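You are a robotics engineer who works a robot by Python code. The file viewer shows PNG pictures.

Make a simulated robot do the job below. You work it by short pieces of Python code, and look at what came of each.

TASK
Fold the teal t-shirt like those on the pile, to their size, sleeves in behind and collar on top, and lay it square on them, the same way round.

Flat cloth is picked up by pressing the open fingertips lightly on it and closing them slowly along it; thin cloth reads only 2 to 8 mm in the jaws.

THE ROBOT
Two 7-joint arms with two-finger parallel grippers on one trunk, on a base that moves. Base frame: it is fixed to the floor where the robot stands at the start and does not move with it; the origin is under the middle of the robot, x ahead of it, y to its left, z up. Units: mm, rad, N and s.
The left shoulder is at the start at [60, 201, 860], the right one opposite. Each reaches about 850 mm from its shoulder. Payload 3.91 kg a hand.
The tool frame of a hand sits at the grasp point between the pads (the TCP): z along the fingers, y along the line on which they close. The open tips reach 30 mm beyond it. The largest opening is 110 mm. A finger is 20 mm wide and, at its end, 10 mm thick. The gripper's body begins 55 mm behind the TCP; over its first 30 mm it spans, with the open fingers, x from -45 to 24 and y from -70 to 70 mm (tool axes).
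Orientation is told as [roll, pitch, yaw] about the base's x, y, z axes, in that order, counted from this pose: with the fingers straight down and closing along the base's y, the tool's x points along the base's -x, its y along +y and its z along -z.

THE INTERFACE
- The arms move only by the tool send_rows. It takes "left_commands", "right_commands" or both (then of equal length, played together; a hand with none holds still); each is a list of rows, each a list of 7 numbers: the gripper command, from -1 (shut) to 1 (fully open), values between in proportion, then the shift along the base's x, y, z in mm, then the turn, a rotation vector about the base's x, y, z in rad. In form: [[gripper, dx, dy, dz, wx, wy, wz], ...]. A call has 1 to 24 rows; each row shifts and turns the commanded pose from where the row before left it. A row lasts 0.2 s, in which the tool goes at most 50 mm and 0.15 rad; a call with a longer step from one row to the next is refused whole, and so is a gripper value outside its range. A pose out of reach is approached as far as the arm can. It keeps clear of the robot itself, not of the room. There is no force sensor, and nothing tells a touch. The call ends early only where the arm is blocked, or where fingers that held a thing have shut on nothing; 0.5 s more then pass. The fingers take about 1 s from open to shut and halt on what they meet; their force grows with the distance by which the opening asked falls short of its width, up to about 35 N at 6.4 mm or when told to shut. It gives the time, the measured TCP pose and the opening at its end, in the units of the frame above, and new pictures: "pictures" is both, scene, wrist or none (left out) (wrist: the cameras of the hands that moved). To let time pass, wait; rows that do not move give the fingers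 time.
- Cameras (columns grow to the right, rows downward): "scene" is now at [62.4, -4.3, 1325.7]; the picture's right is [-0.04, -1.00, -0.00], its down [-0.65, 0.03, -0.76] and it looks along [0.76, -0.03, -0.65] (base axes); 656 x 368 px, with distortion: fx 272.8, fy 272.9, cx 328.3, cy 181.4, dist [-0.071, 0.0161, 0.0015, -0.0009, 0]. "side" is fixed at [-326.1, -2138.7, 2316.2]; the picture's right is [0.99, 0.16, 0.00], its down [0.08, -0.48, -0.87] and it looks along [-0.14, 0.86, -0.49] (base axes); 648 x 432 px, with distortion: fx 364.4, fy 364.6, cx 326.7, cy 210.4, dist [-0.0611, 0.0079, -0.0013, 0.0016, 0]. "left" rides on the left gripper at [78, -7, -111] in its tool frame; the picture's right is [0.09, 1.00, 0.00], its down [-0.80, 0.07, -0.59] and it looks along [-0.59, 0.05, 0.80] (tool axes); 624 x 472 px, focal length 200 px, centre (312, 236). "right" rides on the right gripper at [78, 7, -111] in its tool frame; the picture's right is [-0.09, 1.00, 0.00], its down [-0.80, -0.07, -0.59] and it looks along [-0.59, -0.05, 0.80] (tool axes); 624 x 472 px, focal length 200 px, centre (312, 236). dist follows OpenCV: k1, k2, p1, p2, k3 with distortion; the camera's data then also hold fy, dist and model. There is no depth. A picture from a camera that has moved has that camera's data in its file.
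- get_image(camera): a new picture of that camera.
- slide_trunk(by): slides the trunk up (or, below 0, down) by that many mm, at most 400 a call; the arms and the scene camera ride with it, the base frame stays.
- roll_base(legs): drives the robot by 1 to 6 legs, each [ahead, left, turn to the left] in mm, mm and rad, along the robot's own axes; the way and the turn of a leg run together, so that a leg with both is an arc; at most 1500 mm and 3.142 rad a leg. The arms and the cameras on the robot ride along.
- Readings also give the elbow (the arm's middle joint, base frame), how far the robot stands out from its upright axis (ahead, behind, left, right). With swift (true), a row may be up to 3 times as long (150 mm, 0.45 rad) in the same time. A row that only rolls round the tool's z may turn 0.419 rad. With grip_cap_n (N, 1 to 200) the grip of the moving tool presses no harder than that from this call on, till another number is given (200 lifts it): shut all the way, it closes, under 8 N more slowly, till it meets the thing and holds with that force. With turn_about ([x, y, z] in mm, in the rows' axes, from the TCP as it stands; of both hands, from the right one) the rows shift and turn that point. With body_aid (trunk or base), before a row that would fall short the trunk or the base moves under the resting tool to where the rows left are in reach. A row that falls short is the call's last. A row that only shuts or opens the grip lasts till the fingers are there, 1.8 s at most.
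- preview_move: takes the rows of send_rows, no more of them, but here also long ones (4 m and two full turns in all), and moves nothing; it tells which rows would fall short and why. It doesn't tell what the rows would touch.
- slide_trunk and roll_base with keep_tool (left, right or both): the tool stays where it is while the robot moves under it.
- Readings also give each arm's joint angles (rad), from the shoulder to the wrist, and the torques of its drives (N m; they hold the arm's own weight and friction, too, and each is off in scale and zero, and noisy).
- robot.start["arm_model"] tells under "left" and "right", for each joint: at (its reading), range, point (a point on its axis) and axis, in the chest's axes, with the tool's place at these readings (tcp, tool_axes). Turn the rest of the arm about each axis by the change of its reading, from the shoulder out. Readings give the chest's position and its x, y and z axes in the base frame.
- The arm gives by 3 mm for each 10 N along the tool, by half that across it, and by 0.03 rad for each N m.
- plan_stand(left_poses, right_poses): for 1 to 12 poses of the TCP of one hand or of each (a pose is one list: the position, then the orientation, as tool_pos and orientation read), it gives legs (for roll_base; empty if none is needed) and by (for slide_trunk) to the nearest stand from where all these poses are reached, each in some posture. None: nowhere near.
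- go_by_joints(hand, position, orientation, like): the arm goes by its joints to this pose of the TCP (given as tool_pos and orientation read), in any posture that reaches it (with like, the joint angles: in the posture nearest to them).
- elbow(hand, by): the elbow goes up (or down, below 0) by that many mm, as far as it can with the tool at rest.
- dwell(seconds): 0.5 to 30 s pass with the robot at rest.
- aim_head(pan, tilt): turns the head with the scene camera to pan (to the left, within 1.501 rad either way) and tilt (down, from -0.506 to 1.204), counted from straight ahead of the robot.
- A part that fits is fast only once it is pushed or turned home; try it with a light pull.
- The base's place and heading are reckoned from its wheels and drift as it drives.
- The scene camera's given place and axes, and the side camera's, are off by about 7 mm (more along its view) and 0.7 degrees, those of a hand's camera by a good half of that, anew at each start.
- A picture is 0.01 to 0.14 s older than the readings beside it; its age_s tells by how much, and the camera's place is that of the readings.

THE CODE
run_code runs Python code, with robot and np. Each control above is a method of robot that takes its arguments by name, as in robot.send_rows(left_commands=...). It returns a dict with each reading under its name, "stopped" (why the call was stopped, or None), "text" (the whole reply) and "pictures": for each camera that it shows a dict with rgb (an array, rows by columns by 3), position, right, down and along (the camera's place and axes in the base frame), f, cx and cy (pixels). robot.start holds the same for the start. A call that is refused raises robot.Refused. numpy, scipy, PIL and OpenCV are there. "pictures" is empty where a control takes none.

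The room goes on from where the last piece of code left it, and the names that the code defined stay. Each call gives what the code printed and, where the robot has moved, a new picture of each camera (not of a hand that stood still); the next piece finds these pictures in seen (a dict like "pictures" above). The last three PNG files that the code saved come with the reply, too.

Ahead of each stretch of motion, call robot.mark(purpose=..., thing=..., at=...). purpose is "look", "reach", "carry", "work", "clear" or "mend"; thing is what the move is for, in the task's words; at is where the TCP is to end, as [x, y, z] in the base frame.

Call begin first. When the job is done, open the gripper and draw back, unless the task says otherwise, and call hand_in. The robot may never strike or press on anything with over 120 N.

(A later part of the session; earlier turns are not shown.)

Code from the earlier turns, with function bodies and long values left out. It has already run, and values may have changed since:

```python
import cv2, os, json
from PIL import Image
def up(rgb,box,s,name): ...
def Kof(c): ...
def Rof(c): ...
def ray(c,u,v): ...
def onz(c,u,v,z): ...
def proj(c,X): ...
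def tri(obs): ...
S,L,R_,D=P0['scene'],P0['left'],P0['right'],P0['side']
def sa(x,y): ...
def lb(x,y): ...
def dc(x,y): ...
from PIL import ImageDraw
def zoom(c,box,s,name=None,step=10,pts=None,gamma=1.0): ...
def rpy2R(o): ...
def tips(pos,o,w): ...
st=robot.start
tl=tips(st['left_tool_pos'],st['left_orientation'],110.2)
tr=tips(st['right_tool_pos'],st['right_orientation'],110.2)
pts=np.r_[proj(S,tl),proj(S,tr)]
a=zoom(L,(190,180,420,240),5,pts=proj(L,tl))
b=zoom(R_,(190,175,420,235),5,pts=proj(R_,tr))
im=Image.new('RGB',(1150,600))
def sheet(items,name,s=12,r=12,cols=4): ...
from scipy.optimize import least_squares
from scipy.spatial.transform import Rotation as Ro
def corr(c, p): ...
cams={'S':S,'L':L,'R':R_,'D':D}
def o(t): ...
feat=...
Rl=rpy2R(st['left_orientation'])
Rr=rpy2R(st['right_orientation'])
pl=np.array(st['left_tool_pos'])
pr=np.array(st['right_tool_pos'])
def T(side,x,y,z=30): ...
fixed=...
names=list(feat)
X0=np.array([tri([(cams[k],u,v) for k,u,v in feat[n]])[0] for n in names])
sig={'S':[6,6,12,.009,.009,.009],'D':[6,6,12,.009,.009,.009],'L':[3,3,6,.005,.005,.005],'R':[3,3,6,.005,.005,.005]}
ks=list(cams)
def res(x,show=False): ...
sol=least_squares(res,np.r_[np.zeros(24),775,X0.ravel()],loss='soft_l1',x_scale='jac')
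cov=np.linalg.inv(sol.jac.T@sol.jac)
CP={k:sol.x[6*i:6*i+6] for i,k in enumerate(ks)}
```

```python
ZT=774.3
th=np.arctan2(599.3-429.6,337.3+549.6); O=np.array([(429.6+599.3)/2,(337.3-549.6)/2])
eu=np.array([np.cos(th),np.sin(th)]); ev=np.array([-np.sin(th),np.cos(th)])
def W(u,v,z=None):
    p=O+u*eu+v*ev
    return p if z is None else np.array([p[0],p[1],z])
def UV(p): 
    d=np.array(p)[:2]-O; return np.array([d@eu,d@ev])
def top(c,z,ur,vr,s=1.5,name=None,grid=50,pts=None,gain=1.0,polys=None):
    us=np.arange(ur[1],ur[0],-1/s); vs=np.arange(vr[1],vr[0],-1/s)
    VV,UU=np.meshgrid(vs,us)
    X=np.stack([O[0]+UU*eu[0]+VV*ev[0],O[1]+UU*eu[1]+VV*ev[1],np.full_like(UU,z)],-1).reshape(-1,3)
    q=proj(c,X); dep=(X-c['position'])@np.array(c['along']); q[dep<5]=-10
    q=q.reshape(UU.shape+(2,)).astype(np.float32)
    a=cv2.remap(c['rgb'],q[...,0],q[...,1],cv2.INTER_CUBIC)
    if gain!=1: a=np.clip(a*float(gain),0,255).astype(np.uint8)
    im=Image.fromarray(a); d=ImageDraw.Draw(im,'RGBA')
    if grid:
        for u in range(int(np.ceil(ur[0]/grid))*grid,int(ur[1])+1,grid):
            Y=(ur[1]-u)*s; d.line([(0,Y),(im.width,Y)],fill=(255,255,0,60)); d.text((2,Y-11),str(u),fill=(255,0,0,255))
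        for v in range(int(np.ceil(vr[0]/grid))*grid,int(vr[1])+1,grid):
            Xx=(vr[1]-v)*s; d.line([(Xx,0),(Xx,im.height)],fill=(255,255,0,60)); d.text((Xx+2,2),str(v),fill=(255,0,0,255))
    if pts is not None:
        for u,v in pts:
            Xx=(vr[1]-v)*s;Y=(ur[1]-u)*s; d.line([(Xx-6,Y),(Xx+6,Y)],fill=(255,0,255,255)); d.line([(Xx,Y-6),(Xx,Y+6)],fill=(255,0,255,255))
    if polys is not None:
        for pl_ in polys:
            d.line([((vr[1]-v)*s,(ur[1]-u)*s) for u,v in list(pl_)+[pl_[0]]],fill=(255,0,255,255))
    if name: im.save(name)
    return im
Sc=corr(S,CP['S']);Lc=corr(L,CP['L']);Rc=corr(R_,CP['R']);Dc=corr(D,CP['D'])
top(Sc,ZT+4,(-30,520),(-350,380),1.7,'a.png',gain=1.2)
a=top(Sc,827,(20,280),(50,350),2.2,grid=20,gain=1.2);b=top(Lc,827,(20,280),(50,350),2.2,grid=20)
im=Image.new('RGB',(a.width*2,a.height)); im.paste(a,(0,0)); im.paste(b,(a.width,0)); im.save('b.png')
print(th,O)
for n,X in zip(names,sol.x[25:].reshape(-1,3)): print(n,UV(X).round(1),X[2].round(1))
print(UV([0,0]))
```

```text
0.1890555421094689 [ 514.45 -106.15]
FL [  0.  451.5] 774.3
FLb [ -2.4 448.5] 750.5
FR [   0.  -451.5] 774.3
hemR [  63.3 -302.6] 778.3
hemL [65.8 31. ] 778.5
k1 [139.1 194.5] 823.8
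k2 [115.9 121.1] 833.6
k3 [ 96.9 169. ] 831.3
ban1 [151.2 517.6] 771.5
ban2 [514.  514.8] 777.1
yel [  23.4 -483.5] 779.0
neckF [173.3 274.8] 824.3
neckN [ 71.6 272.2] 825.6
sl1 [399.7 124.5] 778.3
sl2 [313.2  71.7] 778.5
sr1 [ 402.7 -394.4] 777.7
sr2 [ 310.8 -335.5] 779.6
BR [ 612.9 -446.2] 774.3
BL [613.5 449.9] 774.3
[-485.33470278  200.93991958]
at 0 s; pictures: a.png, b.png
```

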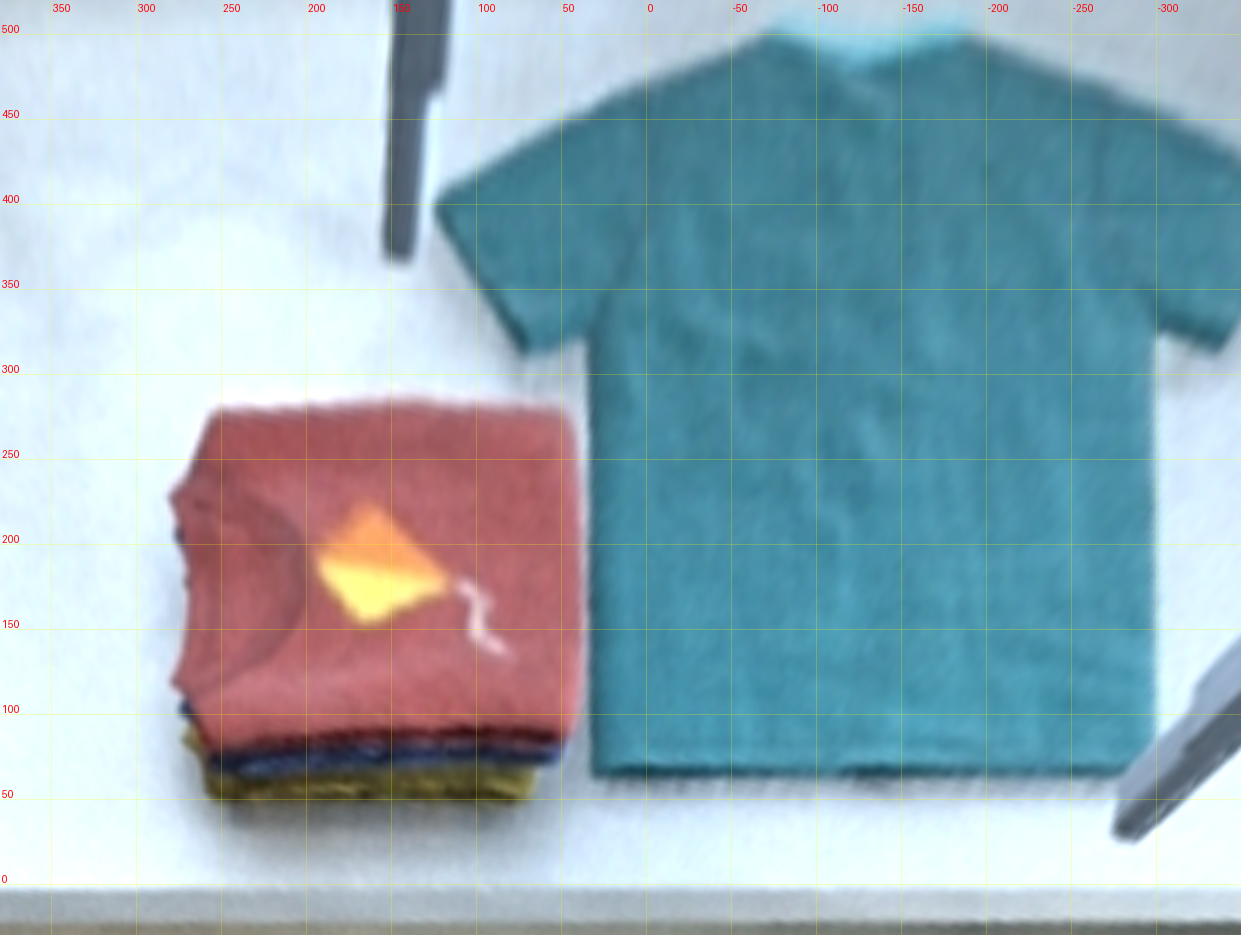

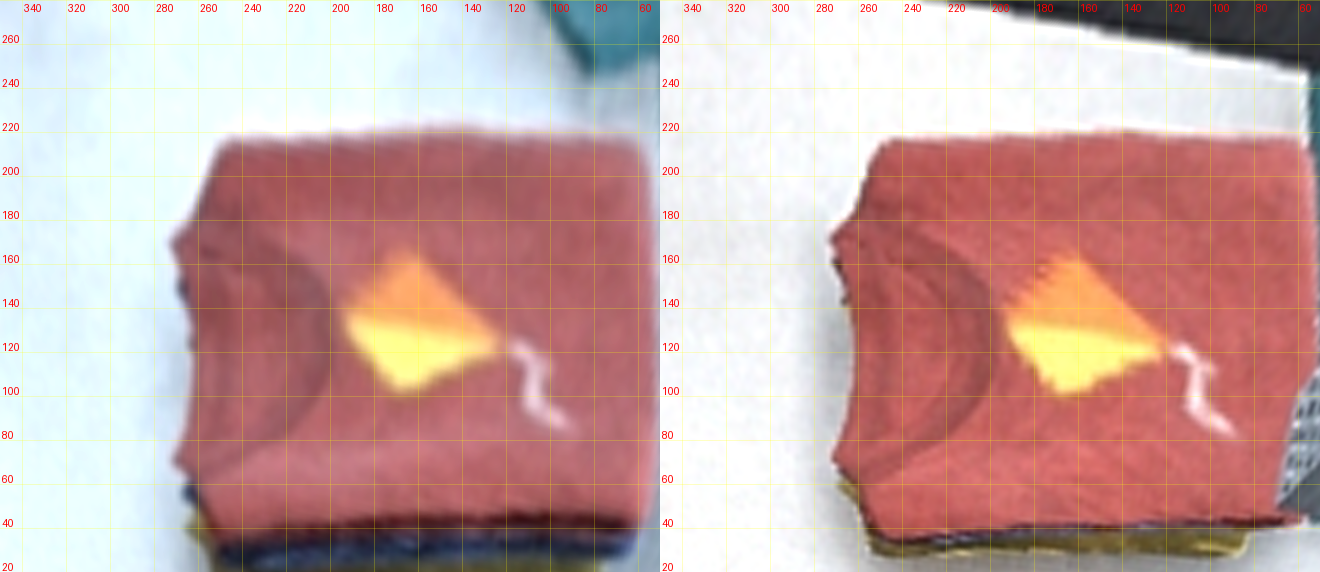

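```python
def ony(c,u,v,y):
    r=ray(c,u,v); p=np.array(c['position'],float); return p+r*(y-p[1])/r[1]
for y in (-200,-240):
    print(y,[ony(Dc,u,v,y).round() for u,v in [(402,295),(441,298),(402,286),(443,289),(436,274)]])
print([ony(Dc,u,v,0).round() for u,v in [(417,267),(428,190),(446,272)]])
AM=st['arm_model']
def fk(hand,q):
    m=AM[hand]; R=np.eye(3); t=np.zeros(3); pts=[]
    for i in range(7):
        p=np.array(m['point'][i]); a=np.array(m['axis'][i]); a=a/np.linalg.norm(a)
        pts.append(R@p+t)
        Ri=Ro.from_rotvec(a*(q[i]-m['at'][i])).as_matrix()
        t=R@(p-Ri@p)+t; R=R@Ri
    return R@np.array(m['tcp'])+t, R@np.array(m['tool_axes']).T, np.array(pts)
def ik(hand,p,R,q0,w=0.02):
    rg=np.array(AM[hand]['range'])
    def f(q):
        P,Q,_=fk(hand,q)
        return np.r_[(P-p),200*Ro.from_matrix(Q@R.T).as_rotvec(),w*50*(q-q0)]
    s=least_squares(f,np.clip(q0,rg[:,0]+1e-3,rg[:,1]-1e-3),bounds=(rg[:,0],rg[:,1]))
    return s.x,np.linalg.norm(s.fun[:6])
def Rtab(yaw=0,tu=0,tv=0):
    # hand orientation in table axes: yaw, then lean of the wrist toward +u (tu) and +v (tv), degrees
    return (Ro.from_rotvec([-np.radians(tv),0,0])*Ro.from_rotvec([0,np.radians(tu),0])*Ro.from_rotvec([0,0,np.radians(yaw)])).as_matrix()@np.diag([-1,1,-1.])
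def chk(hand,u,v,z,R,ru=-185,rv=-134,ch=1030,q0=None):
    tcp=np.array([u-ru,v-rv,z-ch])-30*R[:,2]
    q,e=ik(hand,tcp,R,np.array(AM[hand]['at']) if q0 is None else q0)
    print(hand,(u,v,z),q.round(2),round(e,1),'elbow',fk(hand,q)[2][3].round(),'wrist',fk(hand,q)[2][5].round()); return q
for yaw in (90,-90):
    print('yaw',yaw)
    chk('left',385,95,776,Rtab(yaw,0,15)); chk('left',385,-180,790,Rtab(yaw,0,-45))
    chk('right',92,18,776,Rtab(yaw,0,15)); chk('right',92,-100,790,Rtab(yaw,0,-45))
chk('left',470,-60,776,Rtab(0,0,10));
```

```text
-200 [array([-124., -200.,  587.]), array([ 137., -200.,  596.]), array([-132., -200.,  667.]), array([ 137., -200.,  676.]), array([  74., -200.,  796.])]
-240 [array([-128., -240.,  623.]), array([ 127., -240.,  631.]), array([-136., -240.,  701.]), array([ 128., -240.,  710.]), array([  66., -240.,  827.])]
[array([-25.,   0., 686.]), array([ -29.,    0., 1298.]), array([181.,   0., 665.])]
yaw 90
left (385, 95, 776) [-0.03  0.98 -0.37  1.29  0.28  0.91  1.22] 0.0 elbow [339. 258. 180.] wrist [570. 290. -27.]
left (385, -180, 790) [-0.63  1.88 -0.36  0.03 -0.55  1.9   2.17] 8.7 elbow [320. -11. -31.] wrist [ 560. -206.  -71.]
right (92, 18, 776) [-0.78  1.26  0.39  1.53 -0.77  1.13  0.04] 0.0 elbow [288. -25. 175.] wrist [277. 213. -27.]
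right (92, -100, 790) [ 0.12  0.91  0.31  2.39 -0.87 -0.25 -0.64] 0.0 elbow [ 324. -301.  184.] wrist [ 277. -132.  -74.]
yaw -90
left (385, 95, 776) [ 0.4   0.98  0.39  1.29 -0.51  0.95 -1.44] 0.0 elbow [318. 369. 139.] wrist [570. 290. -27.]
left (385, -180, 790) [-0.63  1.88 -0.33  0.03 -0.58  1.9  -0.97] 8.7 elbow [320. -11. -31.] wrist [ 560. -206.  -71.]
right (92, 18, 776) [-1.31  1.26 -0.37  1.53  0.1   0.94  2.57] 0.0 elbow [141.  55. 205.] wrist [277. 213. -27.]
right (92, -100, 790) [-0.52  0.92 -0.35  2.39  1.91  0.74 -0.08] 0.0 elbow [ 293. -146.  237.] wrist [ 277. -132.  -74.]
left (470, -60, 776) [-0.12  1.29 -0.    0.77 -0.19  1.12  0.21] 0.0 elbow [381. 196. 102.] wrist [655. 115. -23.]
at 0 s; pictures: none, as the robot has not moved
```

```python
def leg_to(cur,tgt):
    d=np.array(tgt[:2])-np.array(cur[:2]); a=tgt[2]-cur[2]
    h=cur[2]+a/2; k=1 if abs(a)<1e-6 else (a/2)/np.sin(a/2)
    return [float(k*(d[0]*np.cos(h)+d[1]*np.sin(h))),float(k*(-d[0]*np.sin(h)+d[1]*np.cos(h))),float(a)]
tg=W(-205,-134); leg=leg_to(st['robot x, y, heading'],[tg[0],tg[1],th]); print(leg)
robot.mark(purpose='reach',thing='teal t-shirt',at=[float(x) for x in W(385,95,810)])
r=robot.slide_trunk(by=170); print(r['stopped'],r['chest position'])
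r=robot.roll_base(legs=[leg]); print(r['text'])
r=robot.aim_head(pan=0.0,tilt=1.07); print(r['text'])
last=r
print(UV(r['robot x, y, heading'][:2]))
```

```text
[307.67500175546104, -310.3576248360021, 0.1870555421094689]
None [1.5, -0.4, 1029.0]
t: 5.3
left_tool_pos: [724.6, -84.2, 1274.1]
left_orientation: [0.0, 0.0, 0.199]
left_grip_width: 110.2
left_joint angles: [-0.623, 0.429, -0.089, 0.869, -0.291, 2.012, 0.436]
left_joint torques: [-3.58, -6.83, 0.57, -5.72, 0.27, -0.01, -0.01]
left_elbow: [449.0, -18.0, 1346.0]
right_tool_pos: [728.5, -462.3, 1228.2]
right_orientation: [0.002, 0.0, 0.201]
right_grip_width: 110.2
right_joint angles: [-0.112, 0.012, 0.162, 1.358, -0.351, 1.852, 0.187]
right_joint torques: [-1.32, -5.15, 1.54, -5.8, -0.05, -0.01, -0.04]
right_elbow: [450.0, -576.0, 1347.0]
trunk travel left (down, up): [-473.0, 117.0]
robot x, y, heading: [325.4, -273.6, 0.209]
stands out: [480.0, 290.0, 310.0, 380.0]
chest position: [325.0, -278.0, 1029.0]
chest axes: [[0.9802, 0.198, -0.001], [-0.198, 0.9802, 0.0], [0.001, 0.0002, 1.0]]
head pan, tilt: [-0.042, 0.712]
t: 6.6
left_tool_pos: [725.9, -84.6, 1273.6]
left_orientation: [0.0, 0.002, 0.199]
left_grip_width: 110.2
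left_joint angles: [-0.621, 0.431, -0.089, 0.866, -0.29, 2.012, 0.435]
left_joint torques: [-4.14, -7.48, 0.79, -5.54, 0.12, -0.01, 0.05]
left_elbow: [450.0, -19.0, 1346.0]
right_tool_pos: [729.8, -462.8, 1227.6]
right_orientation: [0.002, 0.0, 0.199]
right_grip_width: 110.2
right_joint angles: [-0.11, 0.014, 0.162, 1.356, -0.353, 1.85, 0.187]
right_joint torques: [-1.93, -5.76, 1.85, -5.55, 0.02, 0.1, -0.01]
right_elbow: [450.0, -576.0, 1347.0]
trunk travel left (down, up): [-473.0, 117.0]
robot x, y, heading: [325.5, -273.7, 0.209]
stands out: [480.0, 290.0, 300.0, 390.0]
chest position: [325.5, -278.4, 1029.0]
chest axes: [[0.9802, 0.1979, -0.0014], [-0.1979, 0.9802, 0.0004], [0.0014, -0.0001, 1.0]]
head pan, tilt: [-0.002, 1.072]
[-217.0712179  -129.05499354]
at 7 s; pictures: scene, right, left, side
```

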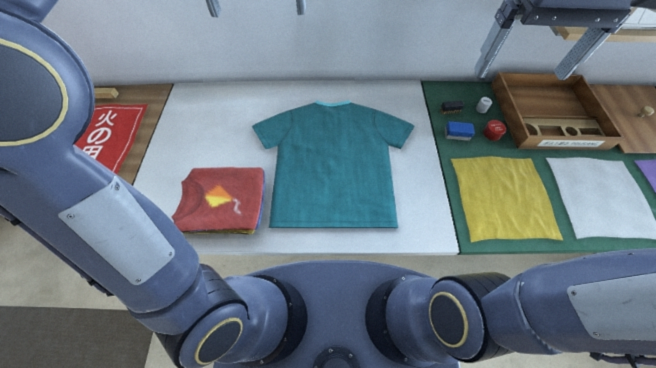

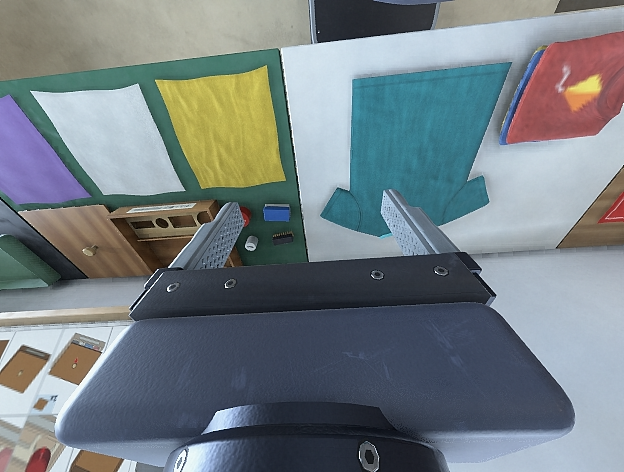

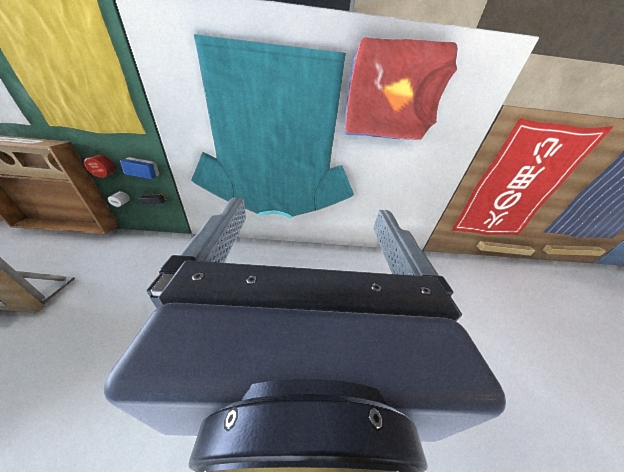

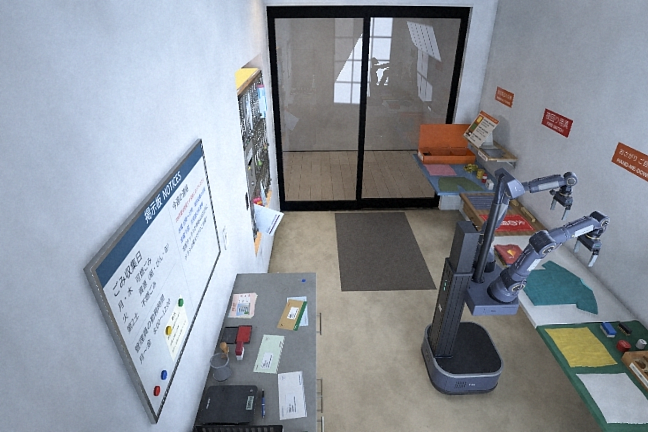

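```python
P1=dict(seen); S1,L1,R1=P1['scene'],P1['left'],P1['right']
print({k:(v['position'],v['along']) for k,v in P1.items()})
S1c,L1c,R1c=corr(S1,CP['S']),corr(L1,CP['L']),corr(R1,CP['R'])
XF=dict(zip(names,sol.x[25:].reshape(-1,3)))
def items(ns):
    it=[]
    for c in (S1c,L1c,R1c):
        for n in ns:
            u,v=proj(c,XF[n])[0]; it.append((c,u,v)); print(n,round(u,1),round(v,1),end=' | ')
        print()
    return it
sheet(items(['hemL','hemR','sl1','sl2','sr1','sr2']),'a.png',s=10,r=10,cols=6)
sheet(items(['FR','BR','BL','yel','k2','neckF']),'b.png',s=10,r=10,cols=6)
```

```text
{'scene': (array([ 364.4, -270.9, 1466.3]), array([ 0.4683,  0.0941, -0.8785])), 'right': (array([ 651.4, -471. , 1339.5]), array([ 0.589 ,  0.0678, -0.8053])), 'left': (array([ 651.6, -106.5, 1384.4]), array([ 0.568 ,  0.1687, -0.8056])), 'side': (array([ -326.1, -2138.6,  2316.2]), array([-0.1431,  0.8595, -0.4907]))}
hemL 272.6 223.1 | hemR 400.8 225.5 | sl1 255.8 123.6 | sl2 268.6 145.6 | sr1 417.5 124.2 | sr2 402.8 147.1 | 
hemL 340.1 58.1 | hemR 189.8 36.3 | sl1 349.5 195.7 | sl2 338.4 168.0 | sr1 188.1 181.3 | sr2 200.2 153.1 | 
hemL 504.7 68.3 | hemR 348.1 82.0 | sl1 483.3 204.9 | sl2 477.2 179.1 | sr1 316.6 216.7 | sr2 334.6 188.8 | 
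FR 461.5 250.3 | BR 422.8 79.9 | BL 178.5 80.3 | yel 472.6 240.7 | k2 235.5 196.3 | neckF 184.9 177.9 | 
FR 104.8 -18.4 | BR 189.2 232.9 | BL 417.2 251.3 | yel 92.0 -3.8 | k2 378.3 90.1 | neckF 430.6 126.1 | 
FR 276.7 50.8 | BR 306.7 263.8 | BL 549.5 250.4 | yel 263.6 66.8 | k2 559.4 93.3 | neckF 611.5 118.3 |
at 7 s; pictures: a.png, b.png
```

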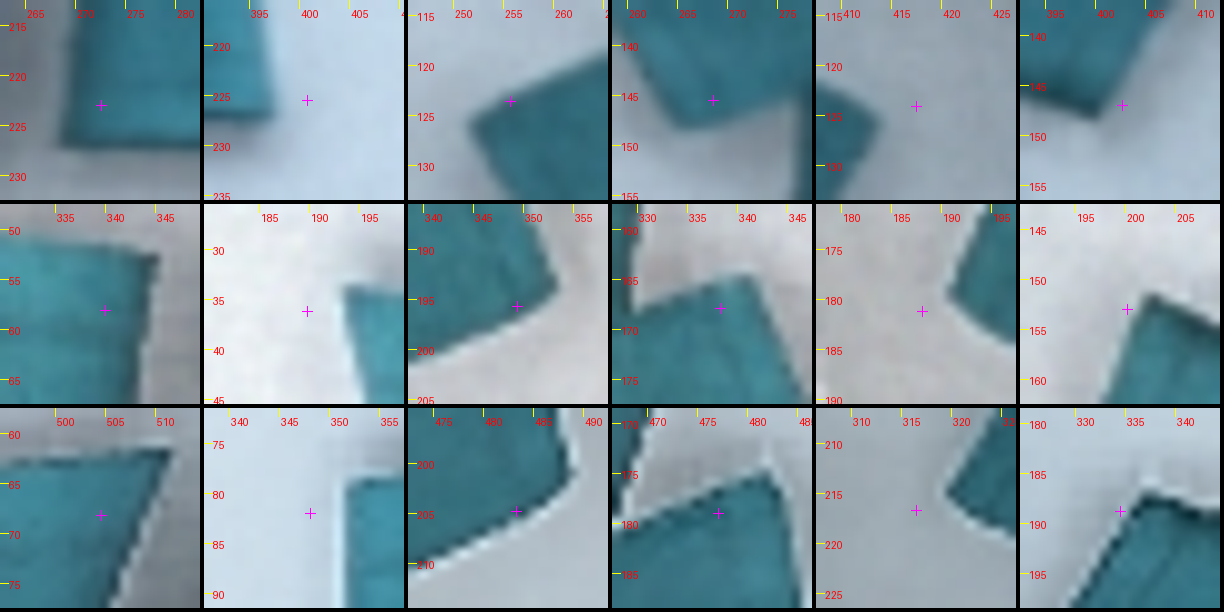

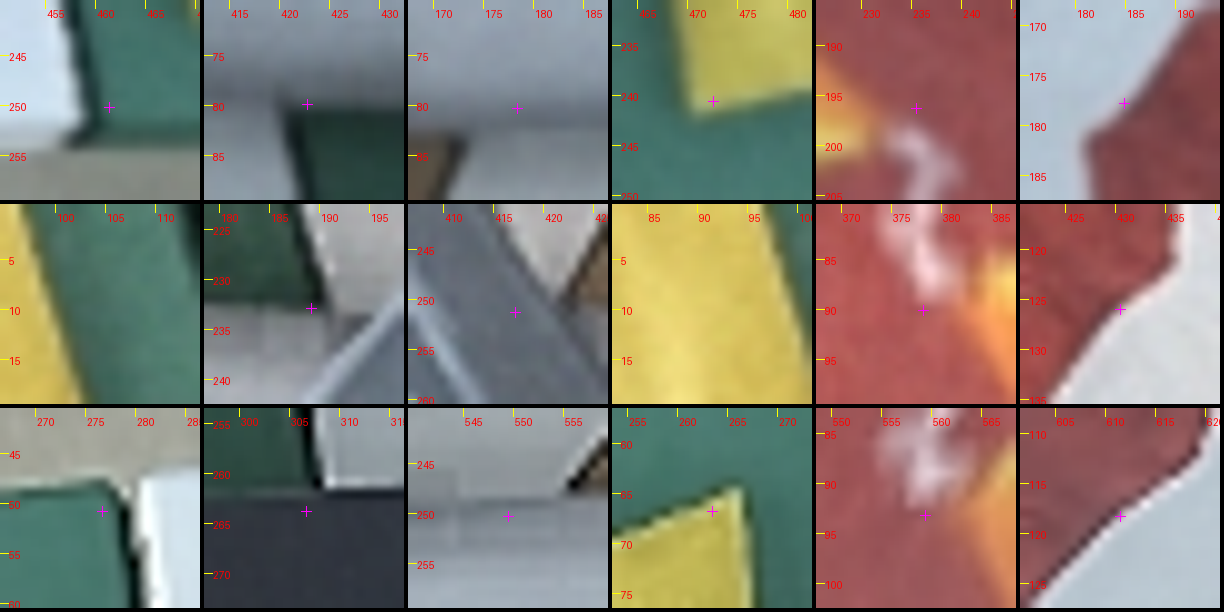

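```python
feat1={
 'hemL':[('S',268.2,227.5),('L',345.4,52.3),('R',511.8,61.3)],
 'hemR':[('S',397.6,227.5),('L',193.3,33.4),('R',351.4,79.5)],
 'sl1':[('S',251.4,125.8),('L',353.7,194),('R',489,201.6)],
 'sl2':[('S',265,148.6),('L',341.4,164.3),('R',482.4,174.6)],
 'sr1':[('S',414,125.7),('L',190.4,179.6),('R',319.3,215)],
 'sr2':[('S',400.3,148.6),('L',202.2,151.4),('R',336.9,186.8)],
 'FR':[('S',458.8,252.2),('R',280.2,47.7)],
 'BR':[('S',419.7,80.2),('L',190.9,232.6),('R',308.5,262.8)],
 'BL':[('S',173.6,82.6),('R',555,248)],
 'yel':[('S',469.9,242.2),('R',266.4,64.4)],
 'neckF':[('S',180.4,181.3),('L',436.6,121.3),('R',620,112.3)],
 'FL':[('L',538,37)],
}
cams1={'S':S1,'L':L1,'R':R1}
def drift(X,d):  # true (start frame) -> present odometry frame
    c,s=np.cos(d[2]),np.sin(d[2]); p=np.array(X,float).copy(); q=p[:2]-[325,-278]
    p[:2]=np.array([c*q[0]-s*q[1],s*q[0]+c*q[1]])+[325,-278]+d[:2]; return p
def res2(x,show=False):
    r=list(res(x[:-3])); d=x[-3:]
    cc={k:corr(cams1[k],x[6*i:6*i+6]) for i,k in enumerate(ks) if k in cams1}
    X=dict(zip(names,x[25:-3].reshape(-1,3)))
    for n,ob in feat1.items():
        for k,u,v in ob:
            e=proj(cc[k],drift(X[n],d))[0]-[u,v]; r+=list(e/0.5)
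            if show: print(n,k,e.round(1),X[n].round(1))
    return np.array(r)
sol2=least_squares(res2,np.r_[sol.x,0,0,0],loss='soft_l1',x_scale='jac')
res2(sol2.x,True); print(sol2.x[:24].reshape(4,6).round(4),sol2.x[24],sol2.x[-3:])
cov=np.linalg.inv(sol2.jac.T@sol2.jac); print(np.sqrt(cov[24,24]))
CP={k:sol2.x[6*i:6*i+6] for i,k in enumerate(ks)}
XF={n:drift(X,sol2.x[-3:]) for n,X in zip(names,sol2.x[25:-3].reshape(-1,3))}
ZT=sol2.x[24]; d=XF['FL']-XF['FR']; th=np.arctan2(-d[0],d[1]); O=(XF['FL']+XF['FR'])[:2]/2
eu=np.array([np.cos(th),np.sin(th)]); ev=np.array([-np.sin(th),np.cos(th)])
print(th,O,{n:(UV(X).round(1),X[2].round(1)) for n,X in XF.items()}, UV(last['chest position']))
CK={'scene':'S','left':'L','right':'R','side':'D'}
def cam(name,P=None): return corr((P or seen)[name],CP[CK[name]])
top(cam('scene'),ZT+4,(-20,540),(-430,320),1.6,'a.png',gain=1.2)
top(cam('left'),ZT+4,(-20,540),(-430,320),1.6,'b.png')
```

```text
hemL S [ 0.1 -0.4] [570.7 -62.4 779.3]
hemL L [-0.2 -0.1] [570.7 -62.4 779.3]
hemL R [-0. -0.] [570.7 -62.4 779.3]
hemR S [ 0.2 -0.1] [ 634.5 -391.6  777.4]
hemR L [-0.2  0.2] [ 634.5 -391.6  777.4]
hemR R [ 0.2 -0.4] [ 634.5 -391.6  777.4]
sl1 S [-0.1  0.1] [882.9  92.1 779.5]
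sl1 L [-0.  -0.5] [882.9  92.1 779.5]
sl1 R [-0.3  0.3] [882.9  92.1 779.5]
sl2 S [-0.   0.1] [805.5  21.  780. ]
sl2 L [0.6 0. ] [805.5  21.  780. ]
sl2 R [-0.2  0.2] [805.5  21.  780. ]
sr1 S [ 0.5 -0.1] [ 983.4 -419.1  777.9]
sr1 L [0.2 0.1] [ 983.4 -419.1  777.9]
sr1 R [ 0.1 -0.1] [ 983.4 -419.1  777.9]
sr2 S [ 0. -0.] [ 883.3 -379.8  779.6]
sr2 L [ 0.2 -0.1] [ 883.3 -379.8  779.6]
sr2 R [0.1 0.1] [ 883.3 -379.8  779.6]
FR S [-0.2 -0.2] [ 599.4 -549.3  774.5]
FR R [-0.1 -0.1] [ 599.4 -549.3  774.5]
BR S [0.4 0.4] [1202.1 -432.3  774.7]
BR L [ 0.4 -0.2] [1202.1 -432.3  774.7]
BR R [0.4 0.3] [1202.1 -432.3  774.7]
BL S [ 0.1 -0.1] [1033.3  452.1  774.6]
BL R [ 0.1 -0.2] [1033.3  452.1  774.6]
yel S [0.1 0. ] [ 629.1 -577.5  777.9]
yel R [ 0. -0.] [ 629.1 -577.5  777.9]
neckF S [-0.2  0.2] [632.3 195.9 825.4]
neckF L [-0.2  0.1] [632.3 195.9 825.4]
neckF R [-0.  -0.1] [632.3 195.9 825.4]
FL L [0.2 0.2] [429.3 336.4 774.6]
[[-8.39410e+00  1.63020e+00  1.43075e+01 -2.90000e-03 -1.19000e-02
  -1.50000e-03]
 [ 5.40700e-01 -3.24690e+00 -8.36300e+00 -2.60000e-03 -8.00000e-04
  -3.80000e-03]
 [ 1.40010e+00  2.09490e+00  4.30390e+00  3.00000e-03 -2.10000e-03
  -1.30000e-03]
 [-4.11000e-02  2.82400e-01 -4.57390e+00 -2.00000e-04  5.00000e-04
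   4.30000e-03]] 774.6165674250461 [-8.35614675e+00  4.37129951e+00  8.06819727e-03]
2.2250451167678094
0.19777028441267905 [ 504.60393188 -100.537798  ] {'FL': (array([ -0. , 450.9]), np.float64(774.6)), 'FLb': (array([ -3. , 447.6]), np.float64(752.3)), 'FR': (array([   0. , -450.9]), np.float64(774.5)), 'hemR': (array([  64.2, -302.7]), np.float64(777.4)), 'hemL': (array([63.7, 32.6]), np.float64(779.3)), 'k1': (array([139.1, 194.5]), np.float64(824.0)), 'k2': (array([116.2, 121.2]), np.float64(833.3)), 'k3': (array([ 97.1, 169.1]), np.float64(831.4)), 'ban1': (array([149.6, 515.8]), np.float64(774.0)), 'ban2': (array([510.3, 511.9]), np.float64(779.7)), 'yel': (array([  23.8, -484.2]), np.float64(777.9)), 'neckF': (array([172.8, 274.7]), np.float64(825.4)), 'neckN': (array([ 71.3, 272.2]), np.float64(826.6)), 'sl1': (array([399.4, 125.5]), np.float64(779.5)), 'sl2': (array([309.9,  70.2]), np.float64(780.0)), 'sr1': (array([ 401.6, -395.5]), np.float64(777.9)), 'sr2': (array([ 310.8, -338.1]), np.float64(779.6)), 'BR': (array([ 613.9, -449.7]), np.float64(774.7)), 'BL': (array([615. , 450.7]), np.float64(774.6))} [-210.55968019 -139.2041752 ]
at 7 s; pictures: a.png, b.png
```

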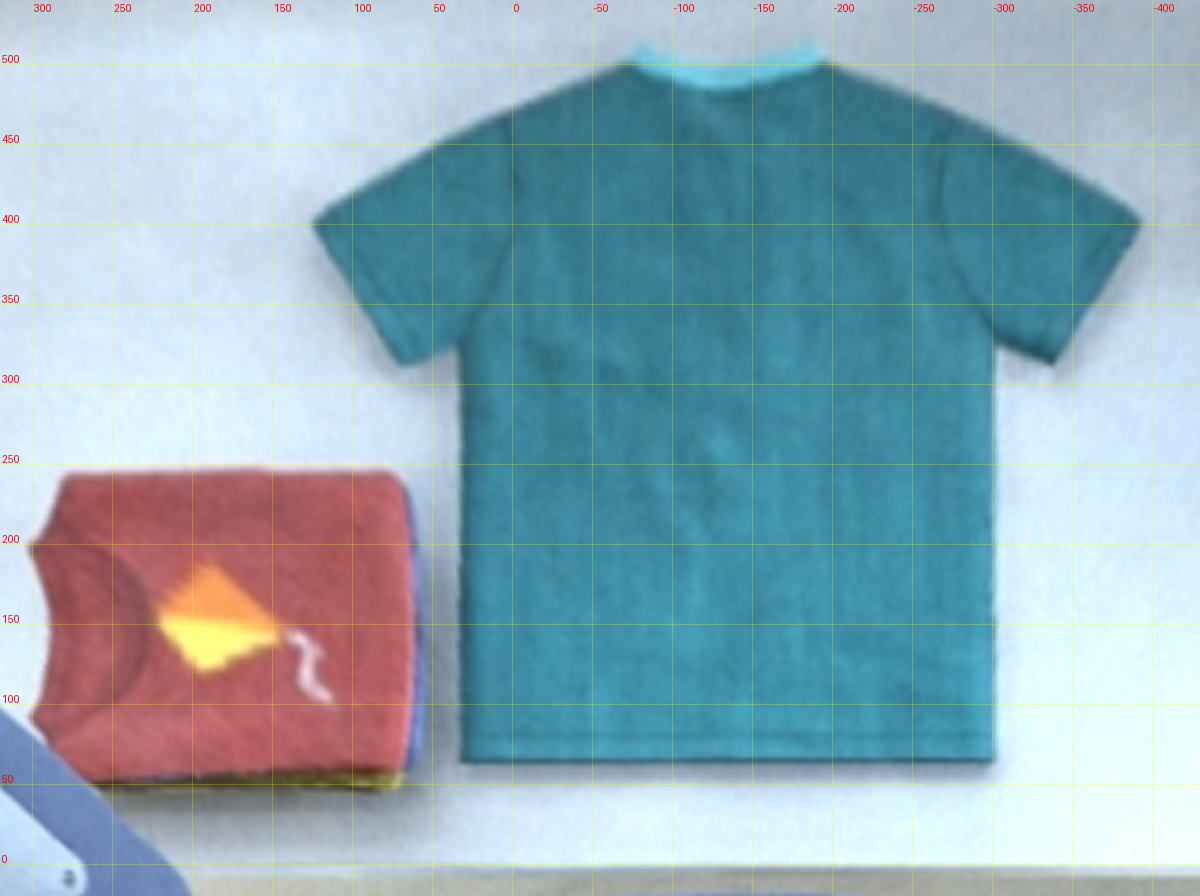

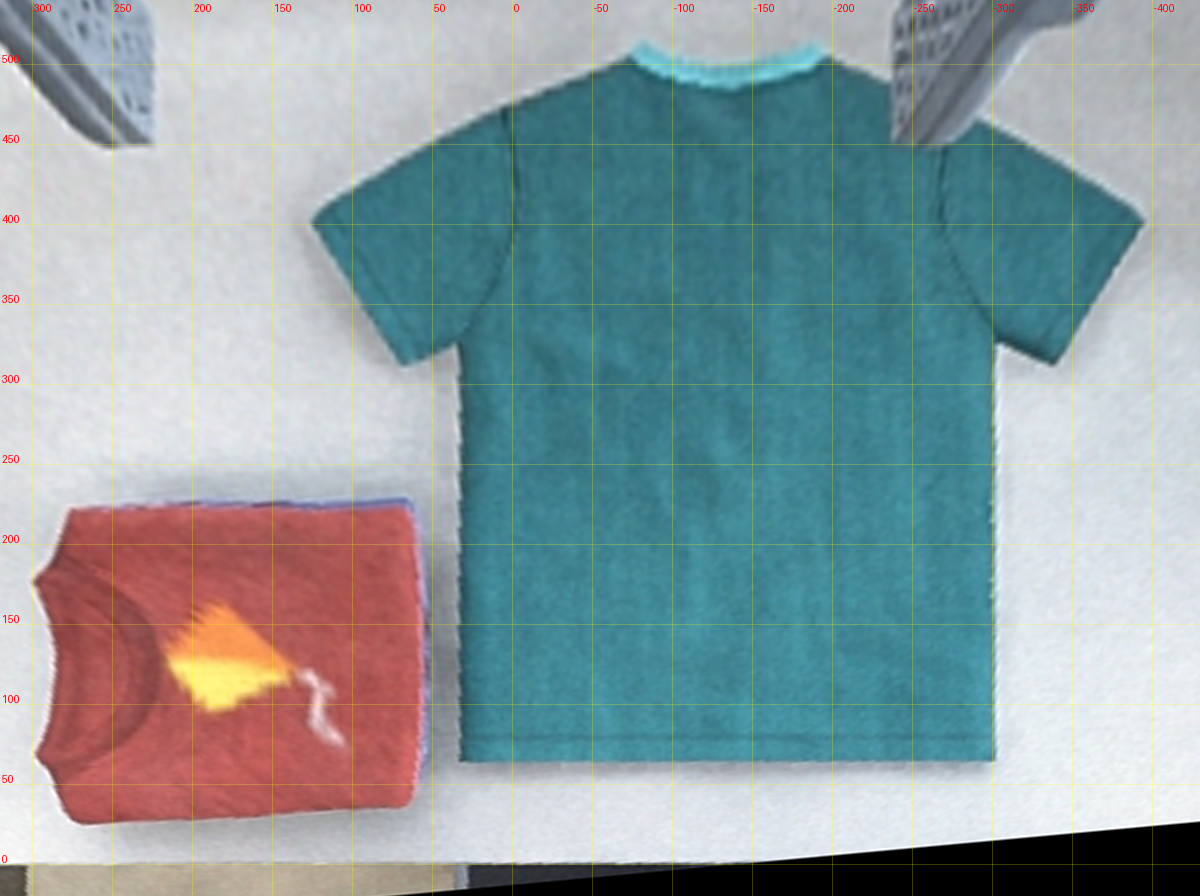

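```python
def Rz3(): return Ro.from_rotvec([0,0,th]).as_matrix()
def pose(u,v,z,yaw=0,tu=0,tv=0):
    # (u,v,z): middle of the finger tips in table axes -> TCP position, rotation in base frame
    R=Rz3()@Rtab(yaw,tu,tv); return W(u,v,z)-30*R[:,2],R
def meas(h,r=None):
    r=r or last; return np.array(r[h+'_tool_pos'],float),rpy2R(r[h+'_orientation'])
def tipuv(h,r=None):
    p,R=meas(h,r); t=p+30*R[:,2]; return np.r_[UV(t),t[2]].round(1)
def gcmd(w): return float(np.clip(w/55.-1,-1,1))
CMD={h:meas(h) for h in('left','right')}; GR={'left':110,'right':110}
def mkrows(h,way):
    p,R=CMD[h]; rows=[]
    for (p2,R2),w in way:
        rows.append([gcmd(w)]+[float(x) for x in p2-p]+[float(x) for x in Ro.from_matrix(R2@R.T).as_rotvec()]); p,R=p2,R2
    return rows
def stats(rows):
    a=np.array(rows); return len(rows),np.linalg.norm(a[:,1:4],axis=1).max().round(1),np.linalg.norm(a[:,4:],axis=1).max().round(3)
def go(left=None,right=None,preview=False,pictures='none',**kw):
    global last
    a={}
    if left: a['left_commands']=mkrows('left',left)
    if right: a['right_commands']=mkrows('right',right)
    print({k:stats(v) for k,v in a.items()})
    if preview:
        r=robot.preview_move(**a); print(r['text']); return r
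    r=robot.send_rows(pictures=pictures,**a,**kw) if pictures!='none' else robot.send_rows(**a,**kw)
    last=r
    for h,way in(('left',left),('right',right)):
        if way:
            CMD[h]=way[-1][0] if not r['stopped'] else meas(h); GR[h]=way[-1][1]
            p,R=meas(h); print(h,'tip',tipuv(h),'err',(p-way[-1][0][0]).round(1),Ro.from_matrix(R@way[-1][0][1].T).as_rotvec().round(3),'w',r[h+'_grip_width'],'tq',r[h+'_joint torques'])
    if r['stopped']: print('STOPPED',r['text'])
    return r
def ease(n): 
    t=np.arange(1,n+1)/n; return 0.5*t+0.5*(3*t*t-2*t**3)
def bez(P,t):
    P=[np.array(p,float) for p in P]
    while len(P)>1: P=[(1-t)*a+t*b for a,b in zip(P[:-1],P[1:])]
    return P[0]
def curve(P,n):
    # P: control points [u,v,z,yaw,tu,tv,opening]
    return [(pose(*b[:6]),b[6]) for b in (bez(P,t) for t in ease(n))]
def segd(a,b,c,d):
    t=np.linspace(0,1,15)[:,None]; A=a+t*(b-a);B=c+t*(d-c)
    return np.min(np.linalg.norm(A[:,None]-B[None],axis=2))
def simulate(left,right,every=2,q=None):
    C=np.array(last['chest axes']); c0=np.array(last['chest position'])
    q=q or {h:np.array(last[h+'_joint angles']) for h in('left','right')}
    for i in range(len(left)):
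        seg={}; es=[]
        for h,way in(('left',left),('right',right)):
            (p,R),_=way[i]; q[h],e=ik(h,C@(p-c0),C@R,q[h]); P,Q,pts=fk(h,q[h]); seg[h]=[pts[1],pts[3],pts[5],P]; es.append(round(e,1))
        dm=min(segd(seg['left'][a],seg['left'][a+1],seg['right'][b],seg['right'][b+1]) for a in range(3) for b in range(3))
        if i%every==0 or i==len(left)-1: print(i,'d',round(dm),es,q['left'].round(1),q['right'].round(1))
    return q
print(tipuv('left'),tipuv('right'))
l0=list(tipuv('left'))+[0,0,0,110]; r0=list(tipuv('right'))+[0,0,0,110]
HR=[97,-286]; SR=[386,-358]
wl=curve([l0,[180,-60,950,-40,0,0,80],[110,-270,900,-90,0,0,46],HR+[815,-90,0,0,46]],20)
wr=curve([r0,[330,-400,1130,45,0,0,80],[386,-360,950,90,0,0,46],SR+[815,90,0,0,46]],20)
q=simulate(wl,wr)
go(wl,wr,preview=True);
```

```text
[ 220.1  -27.9 1243.6] [ 149.6 -399.4 1197.6]
0 d 372 [np.float64(0.0), np.float64(0.0)] [-0.6  0.4 -0.1  1.  -0.3  1.9  0.4] [-0.1  0.1  0.2  1.3 -0.4  1.8  0.1]
2 d 355 [np.float64(0.0), np.float64(0.0)] [-0.6  0.3 -0.1  1.3 -0.3  1.7  0.3] [-0.1  0.2  0.2  1.3 -0.4  1.8 -0.1]
4 d 333 [np.float64(0.0), np.float64(0.0)] [-0.6  0.3 -0.   1.5 -0.3  1.5  0.2] [-0.   0.3  0.2  1.2 -0.4  1.7 -0.3]
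6 d 310 [np.float64(0.0), np.float64(0.0)] [-0.6  0.4  0.   1.7 -0.3  1.3  0.1] [-0.   0.4  0.2  1.2 -0.4  1.6 -0.5]
8 d 284 [np.float64(0.0), np.float64(0.0)] [-0.6  0.5  0.1  1.8 -0.3  1.1 -0. ] [ 0.   0.5  0.2  1.2 -0.5  1.5 -0.8]
10 d 252 [np.float64(0.0), np.float64(0.0)] [-0.7  0.6  0.1  1.8 -0.4  1.  -0.1] [ 0.1  0.6  0.3  1.2 -0.5  1.4 -1. ]
12 d 226 [np.float64(0.0), np.float64(0.0)] [-0.7  0.8  0.2  1.8 -0.4  0.9 -0.2] [ 0.1  0.7  0.3  1.2 -0.5  1.3 -1.1]
14 d 196 [np.float64(0.0), np.float64(0.0)] [-0.7  0.9  0.2  1.7 -0.5  0.9 -0.2] [ 0.1  0.8  0.3  1.2 -0.6  1.2 -1.2]
16 d 174 [np.float64(0.0), np.float64(0.0)] [-0.8  0.9  0.2  1.7 -0.5  0.9 -0.2] [ 0.1  0.9  0.3  1.2 -0.6  1.2 -1.2]
18 d 165 [np.float64(0.0), np.float64(0.0)] [-0.8  1.   0.2  1.7 -0.5  0.8 -0.2] [ 0.2  0.9  0.3  1.2 -0.6  1.1 -1.2]
19 d 164 [np.float64(0.0), np.float64(0.0)] [-0.8  1.   0.2  1.7 -0.5  0.8 -0.2] [ 0.2  1.   0.3  1.2 -0.6  1.1 -1.2]
{'left_commands': (20, np.float64(36.7), np.float64(0.125)), 'right_commands': (20, np.float64(30.0), np.float64(0.125))}
every row is in reach
at 7 s; pictures: scene, side
```

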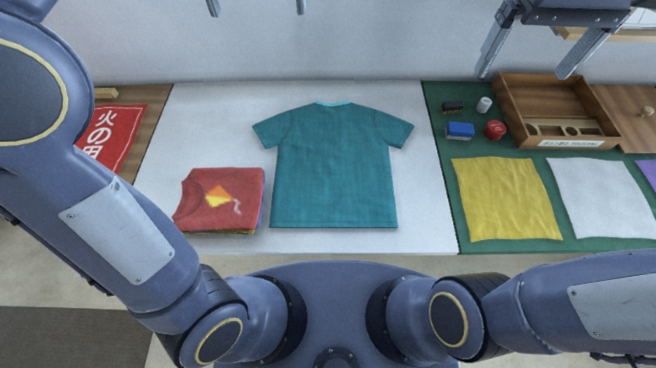

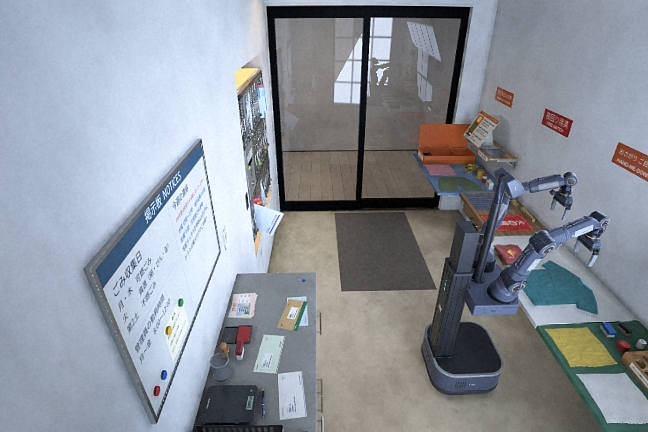

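```python
wl=curve([l0,[180,-60,950,-40,0,0,80],[110,-270,900,-90,0,0,46],HR+[800,-90,0,0,46]],20)
wr=curve([r0,[330,-400,1130,45,0,0,80],[386,-360,950,90,0,0,46],SR+[800,90,0,0,46]],20)
robot.mark(purpose='reach',thing='teal t-shirt, right sleeve and hem corner',at=[float(x) for x in pose(*SR,775,90)[0]])
r=go(wl,wr); print(r['text'])
```

```text
{'left_commands': (20, np.float64(36.8), np.float64(0.125)), 'right_commands': (20, np.float64(30.6), np.float64(0.125))}
left tip [  95.6 -285.9  801.3] err [-1.3 -0.1  1.3] [-0.004  0.002 -0.001] w 47.9 tq [-4.0, -12.34, 2.18, -3.51, 0.2, 0.04, 0.05]
right tip [ 384.  -357.7  801.1] err [-2.  -0.3  1.1] [ 0.005 -0.001 -0.004] w 47.9 tq [-6.11, -18.18, 2.8, -4.03, 0.02, 0.07, 0.01]
t: 11.6
left_tool_pos: [654.6, -362.0, 831.3]
left_orientation: [-0.003, -0.003, -1.374]
left_grip_width: 47.9
left_joint angles: [-0.787, 1.035, 0.188, 1.716, -0.552, 0.763, -0.194]
left_joint torques: [-4.0, -12.34, 2.18, -3.51, 0.2, 0.04, 0.05]
left_elbow: [571.0, -160.0, 1262.0]
right_tool_pos: [951.4, -376.0, 831.1]
right_orientation: [-0.002, -0.005, 1.765]
right_grip_width: 47.9
right_joint angles: [0.145, 0.974, 0.215, 1.218, -0.616, 1.042, -1.25]
right_joint torques: [-6.11, -18.18, 2.8, -4.03, 0.02, 0.07, 0.01]
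right_elbow: [714.0, -510.0, 1194.0]
left joints allow a turn about the tool's z of: [3.142, -4.363]
right joints allow a turn about the tool's z of: [4.887, -1.92]
trunk travel left (down, up): [-473.0, 117.0]
robot x, y, heading: [325.4, -273.7, 0.209]
stands out: [650.0, 290.0, 300.0, 380.0]
chest position: [326.5, -278.8, 1029.0]
chest axes: [[0.9802, 0.1979, -0.0022], [-0.1979, 0.9802, 0.001], [0.0024, -0.0006, 1.0]]
head pan, tilt: [-0.002, 1.072]
at 12 s; pictures: scene, right, left, side
```

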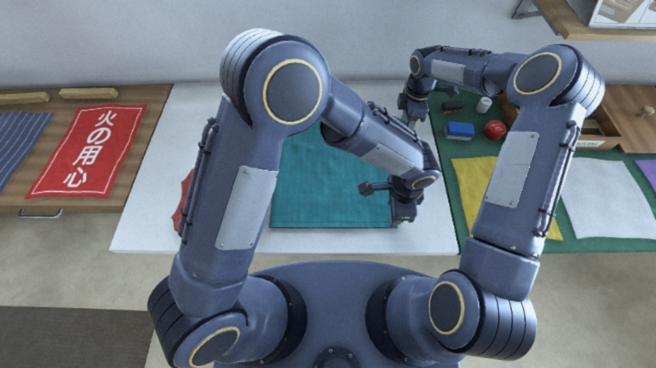

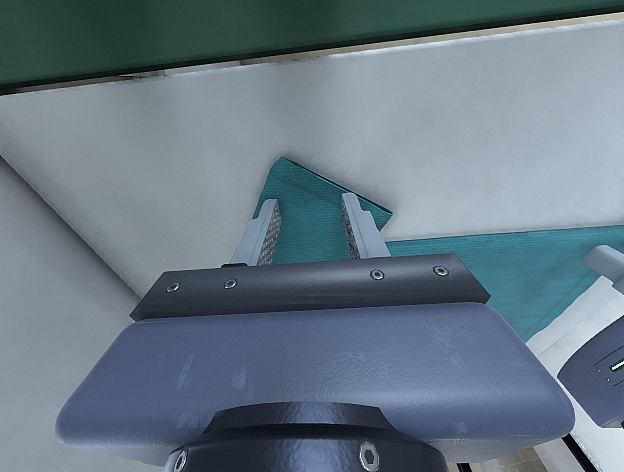

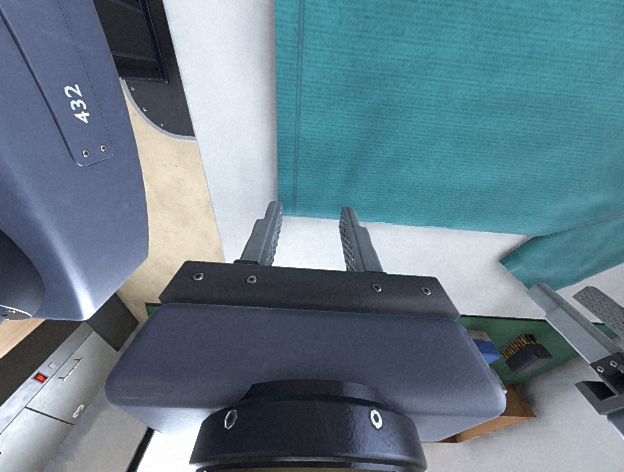

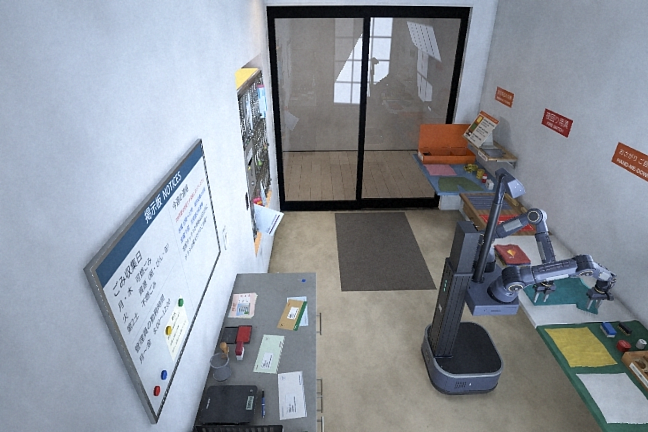

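```python
P2=dict(seen)
cl,cr=cam('left'),cam('right')
def fing(u,v,w,yaw=90):
    out=[]
    for s in(1,-1):
        a=np.radians(yaw); ey=np.array([-np.sin(a),np.cos(a)]); ex=np.array([np.cos(a),np.sin(a)])
        out.append([np.array([u,v])+ey*s*(w/2+t)+ex*x for t,x in((0,-10),(0,10),(10,10),(10,-10))])
    return out
a=top(cr,ZT+3,(200,620),(-470,-250),2.2,polys=fing(*SR,46),pts=[UV(XF[n]) for n in('sr1','sr2','BR')],gain=1.3)
b=top(cl,ZT+3,(-10,410),(-420,-130),2.2,polys=fing(*HR,46),pts=[UV(XF[n]) for n in('sr1','sr2','hemR')])
im=Image.new('RGB',(a.width+b.width,a.height)); im.paste(a,(0,0)); im.paste(b,(a.width,0)); im.save('a.png')
sheet([(cr,*proj(cr,XF['sr1'])[0]),(cr,*proj(cr,XF['sr2'])[0]),(cl,*proj(cl,XF['sr2'])[0]),(cr,*proj(cr,W(326,-303,779))[0]),
       (cl,*proj(cl,W(0,-200,ZT))[0]),(cl,*proj(cl,W(64,-200,ZT+4))[0]),(cr,*proj(cr,W(400,-450.3,ZT))[0]),(cr,*proj(cr,W(200,-302.5,ZT+3))[0])],'b.png')
```

```text
at 12 s; pictures: a.png, b.png
```

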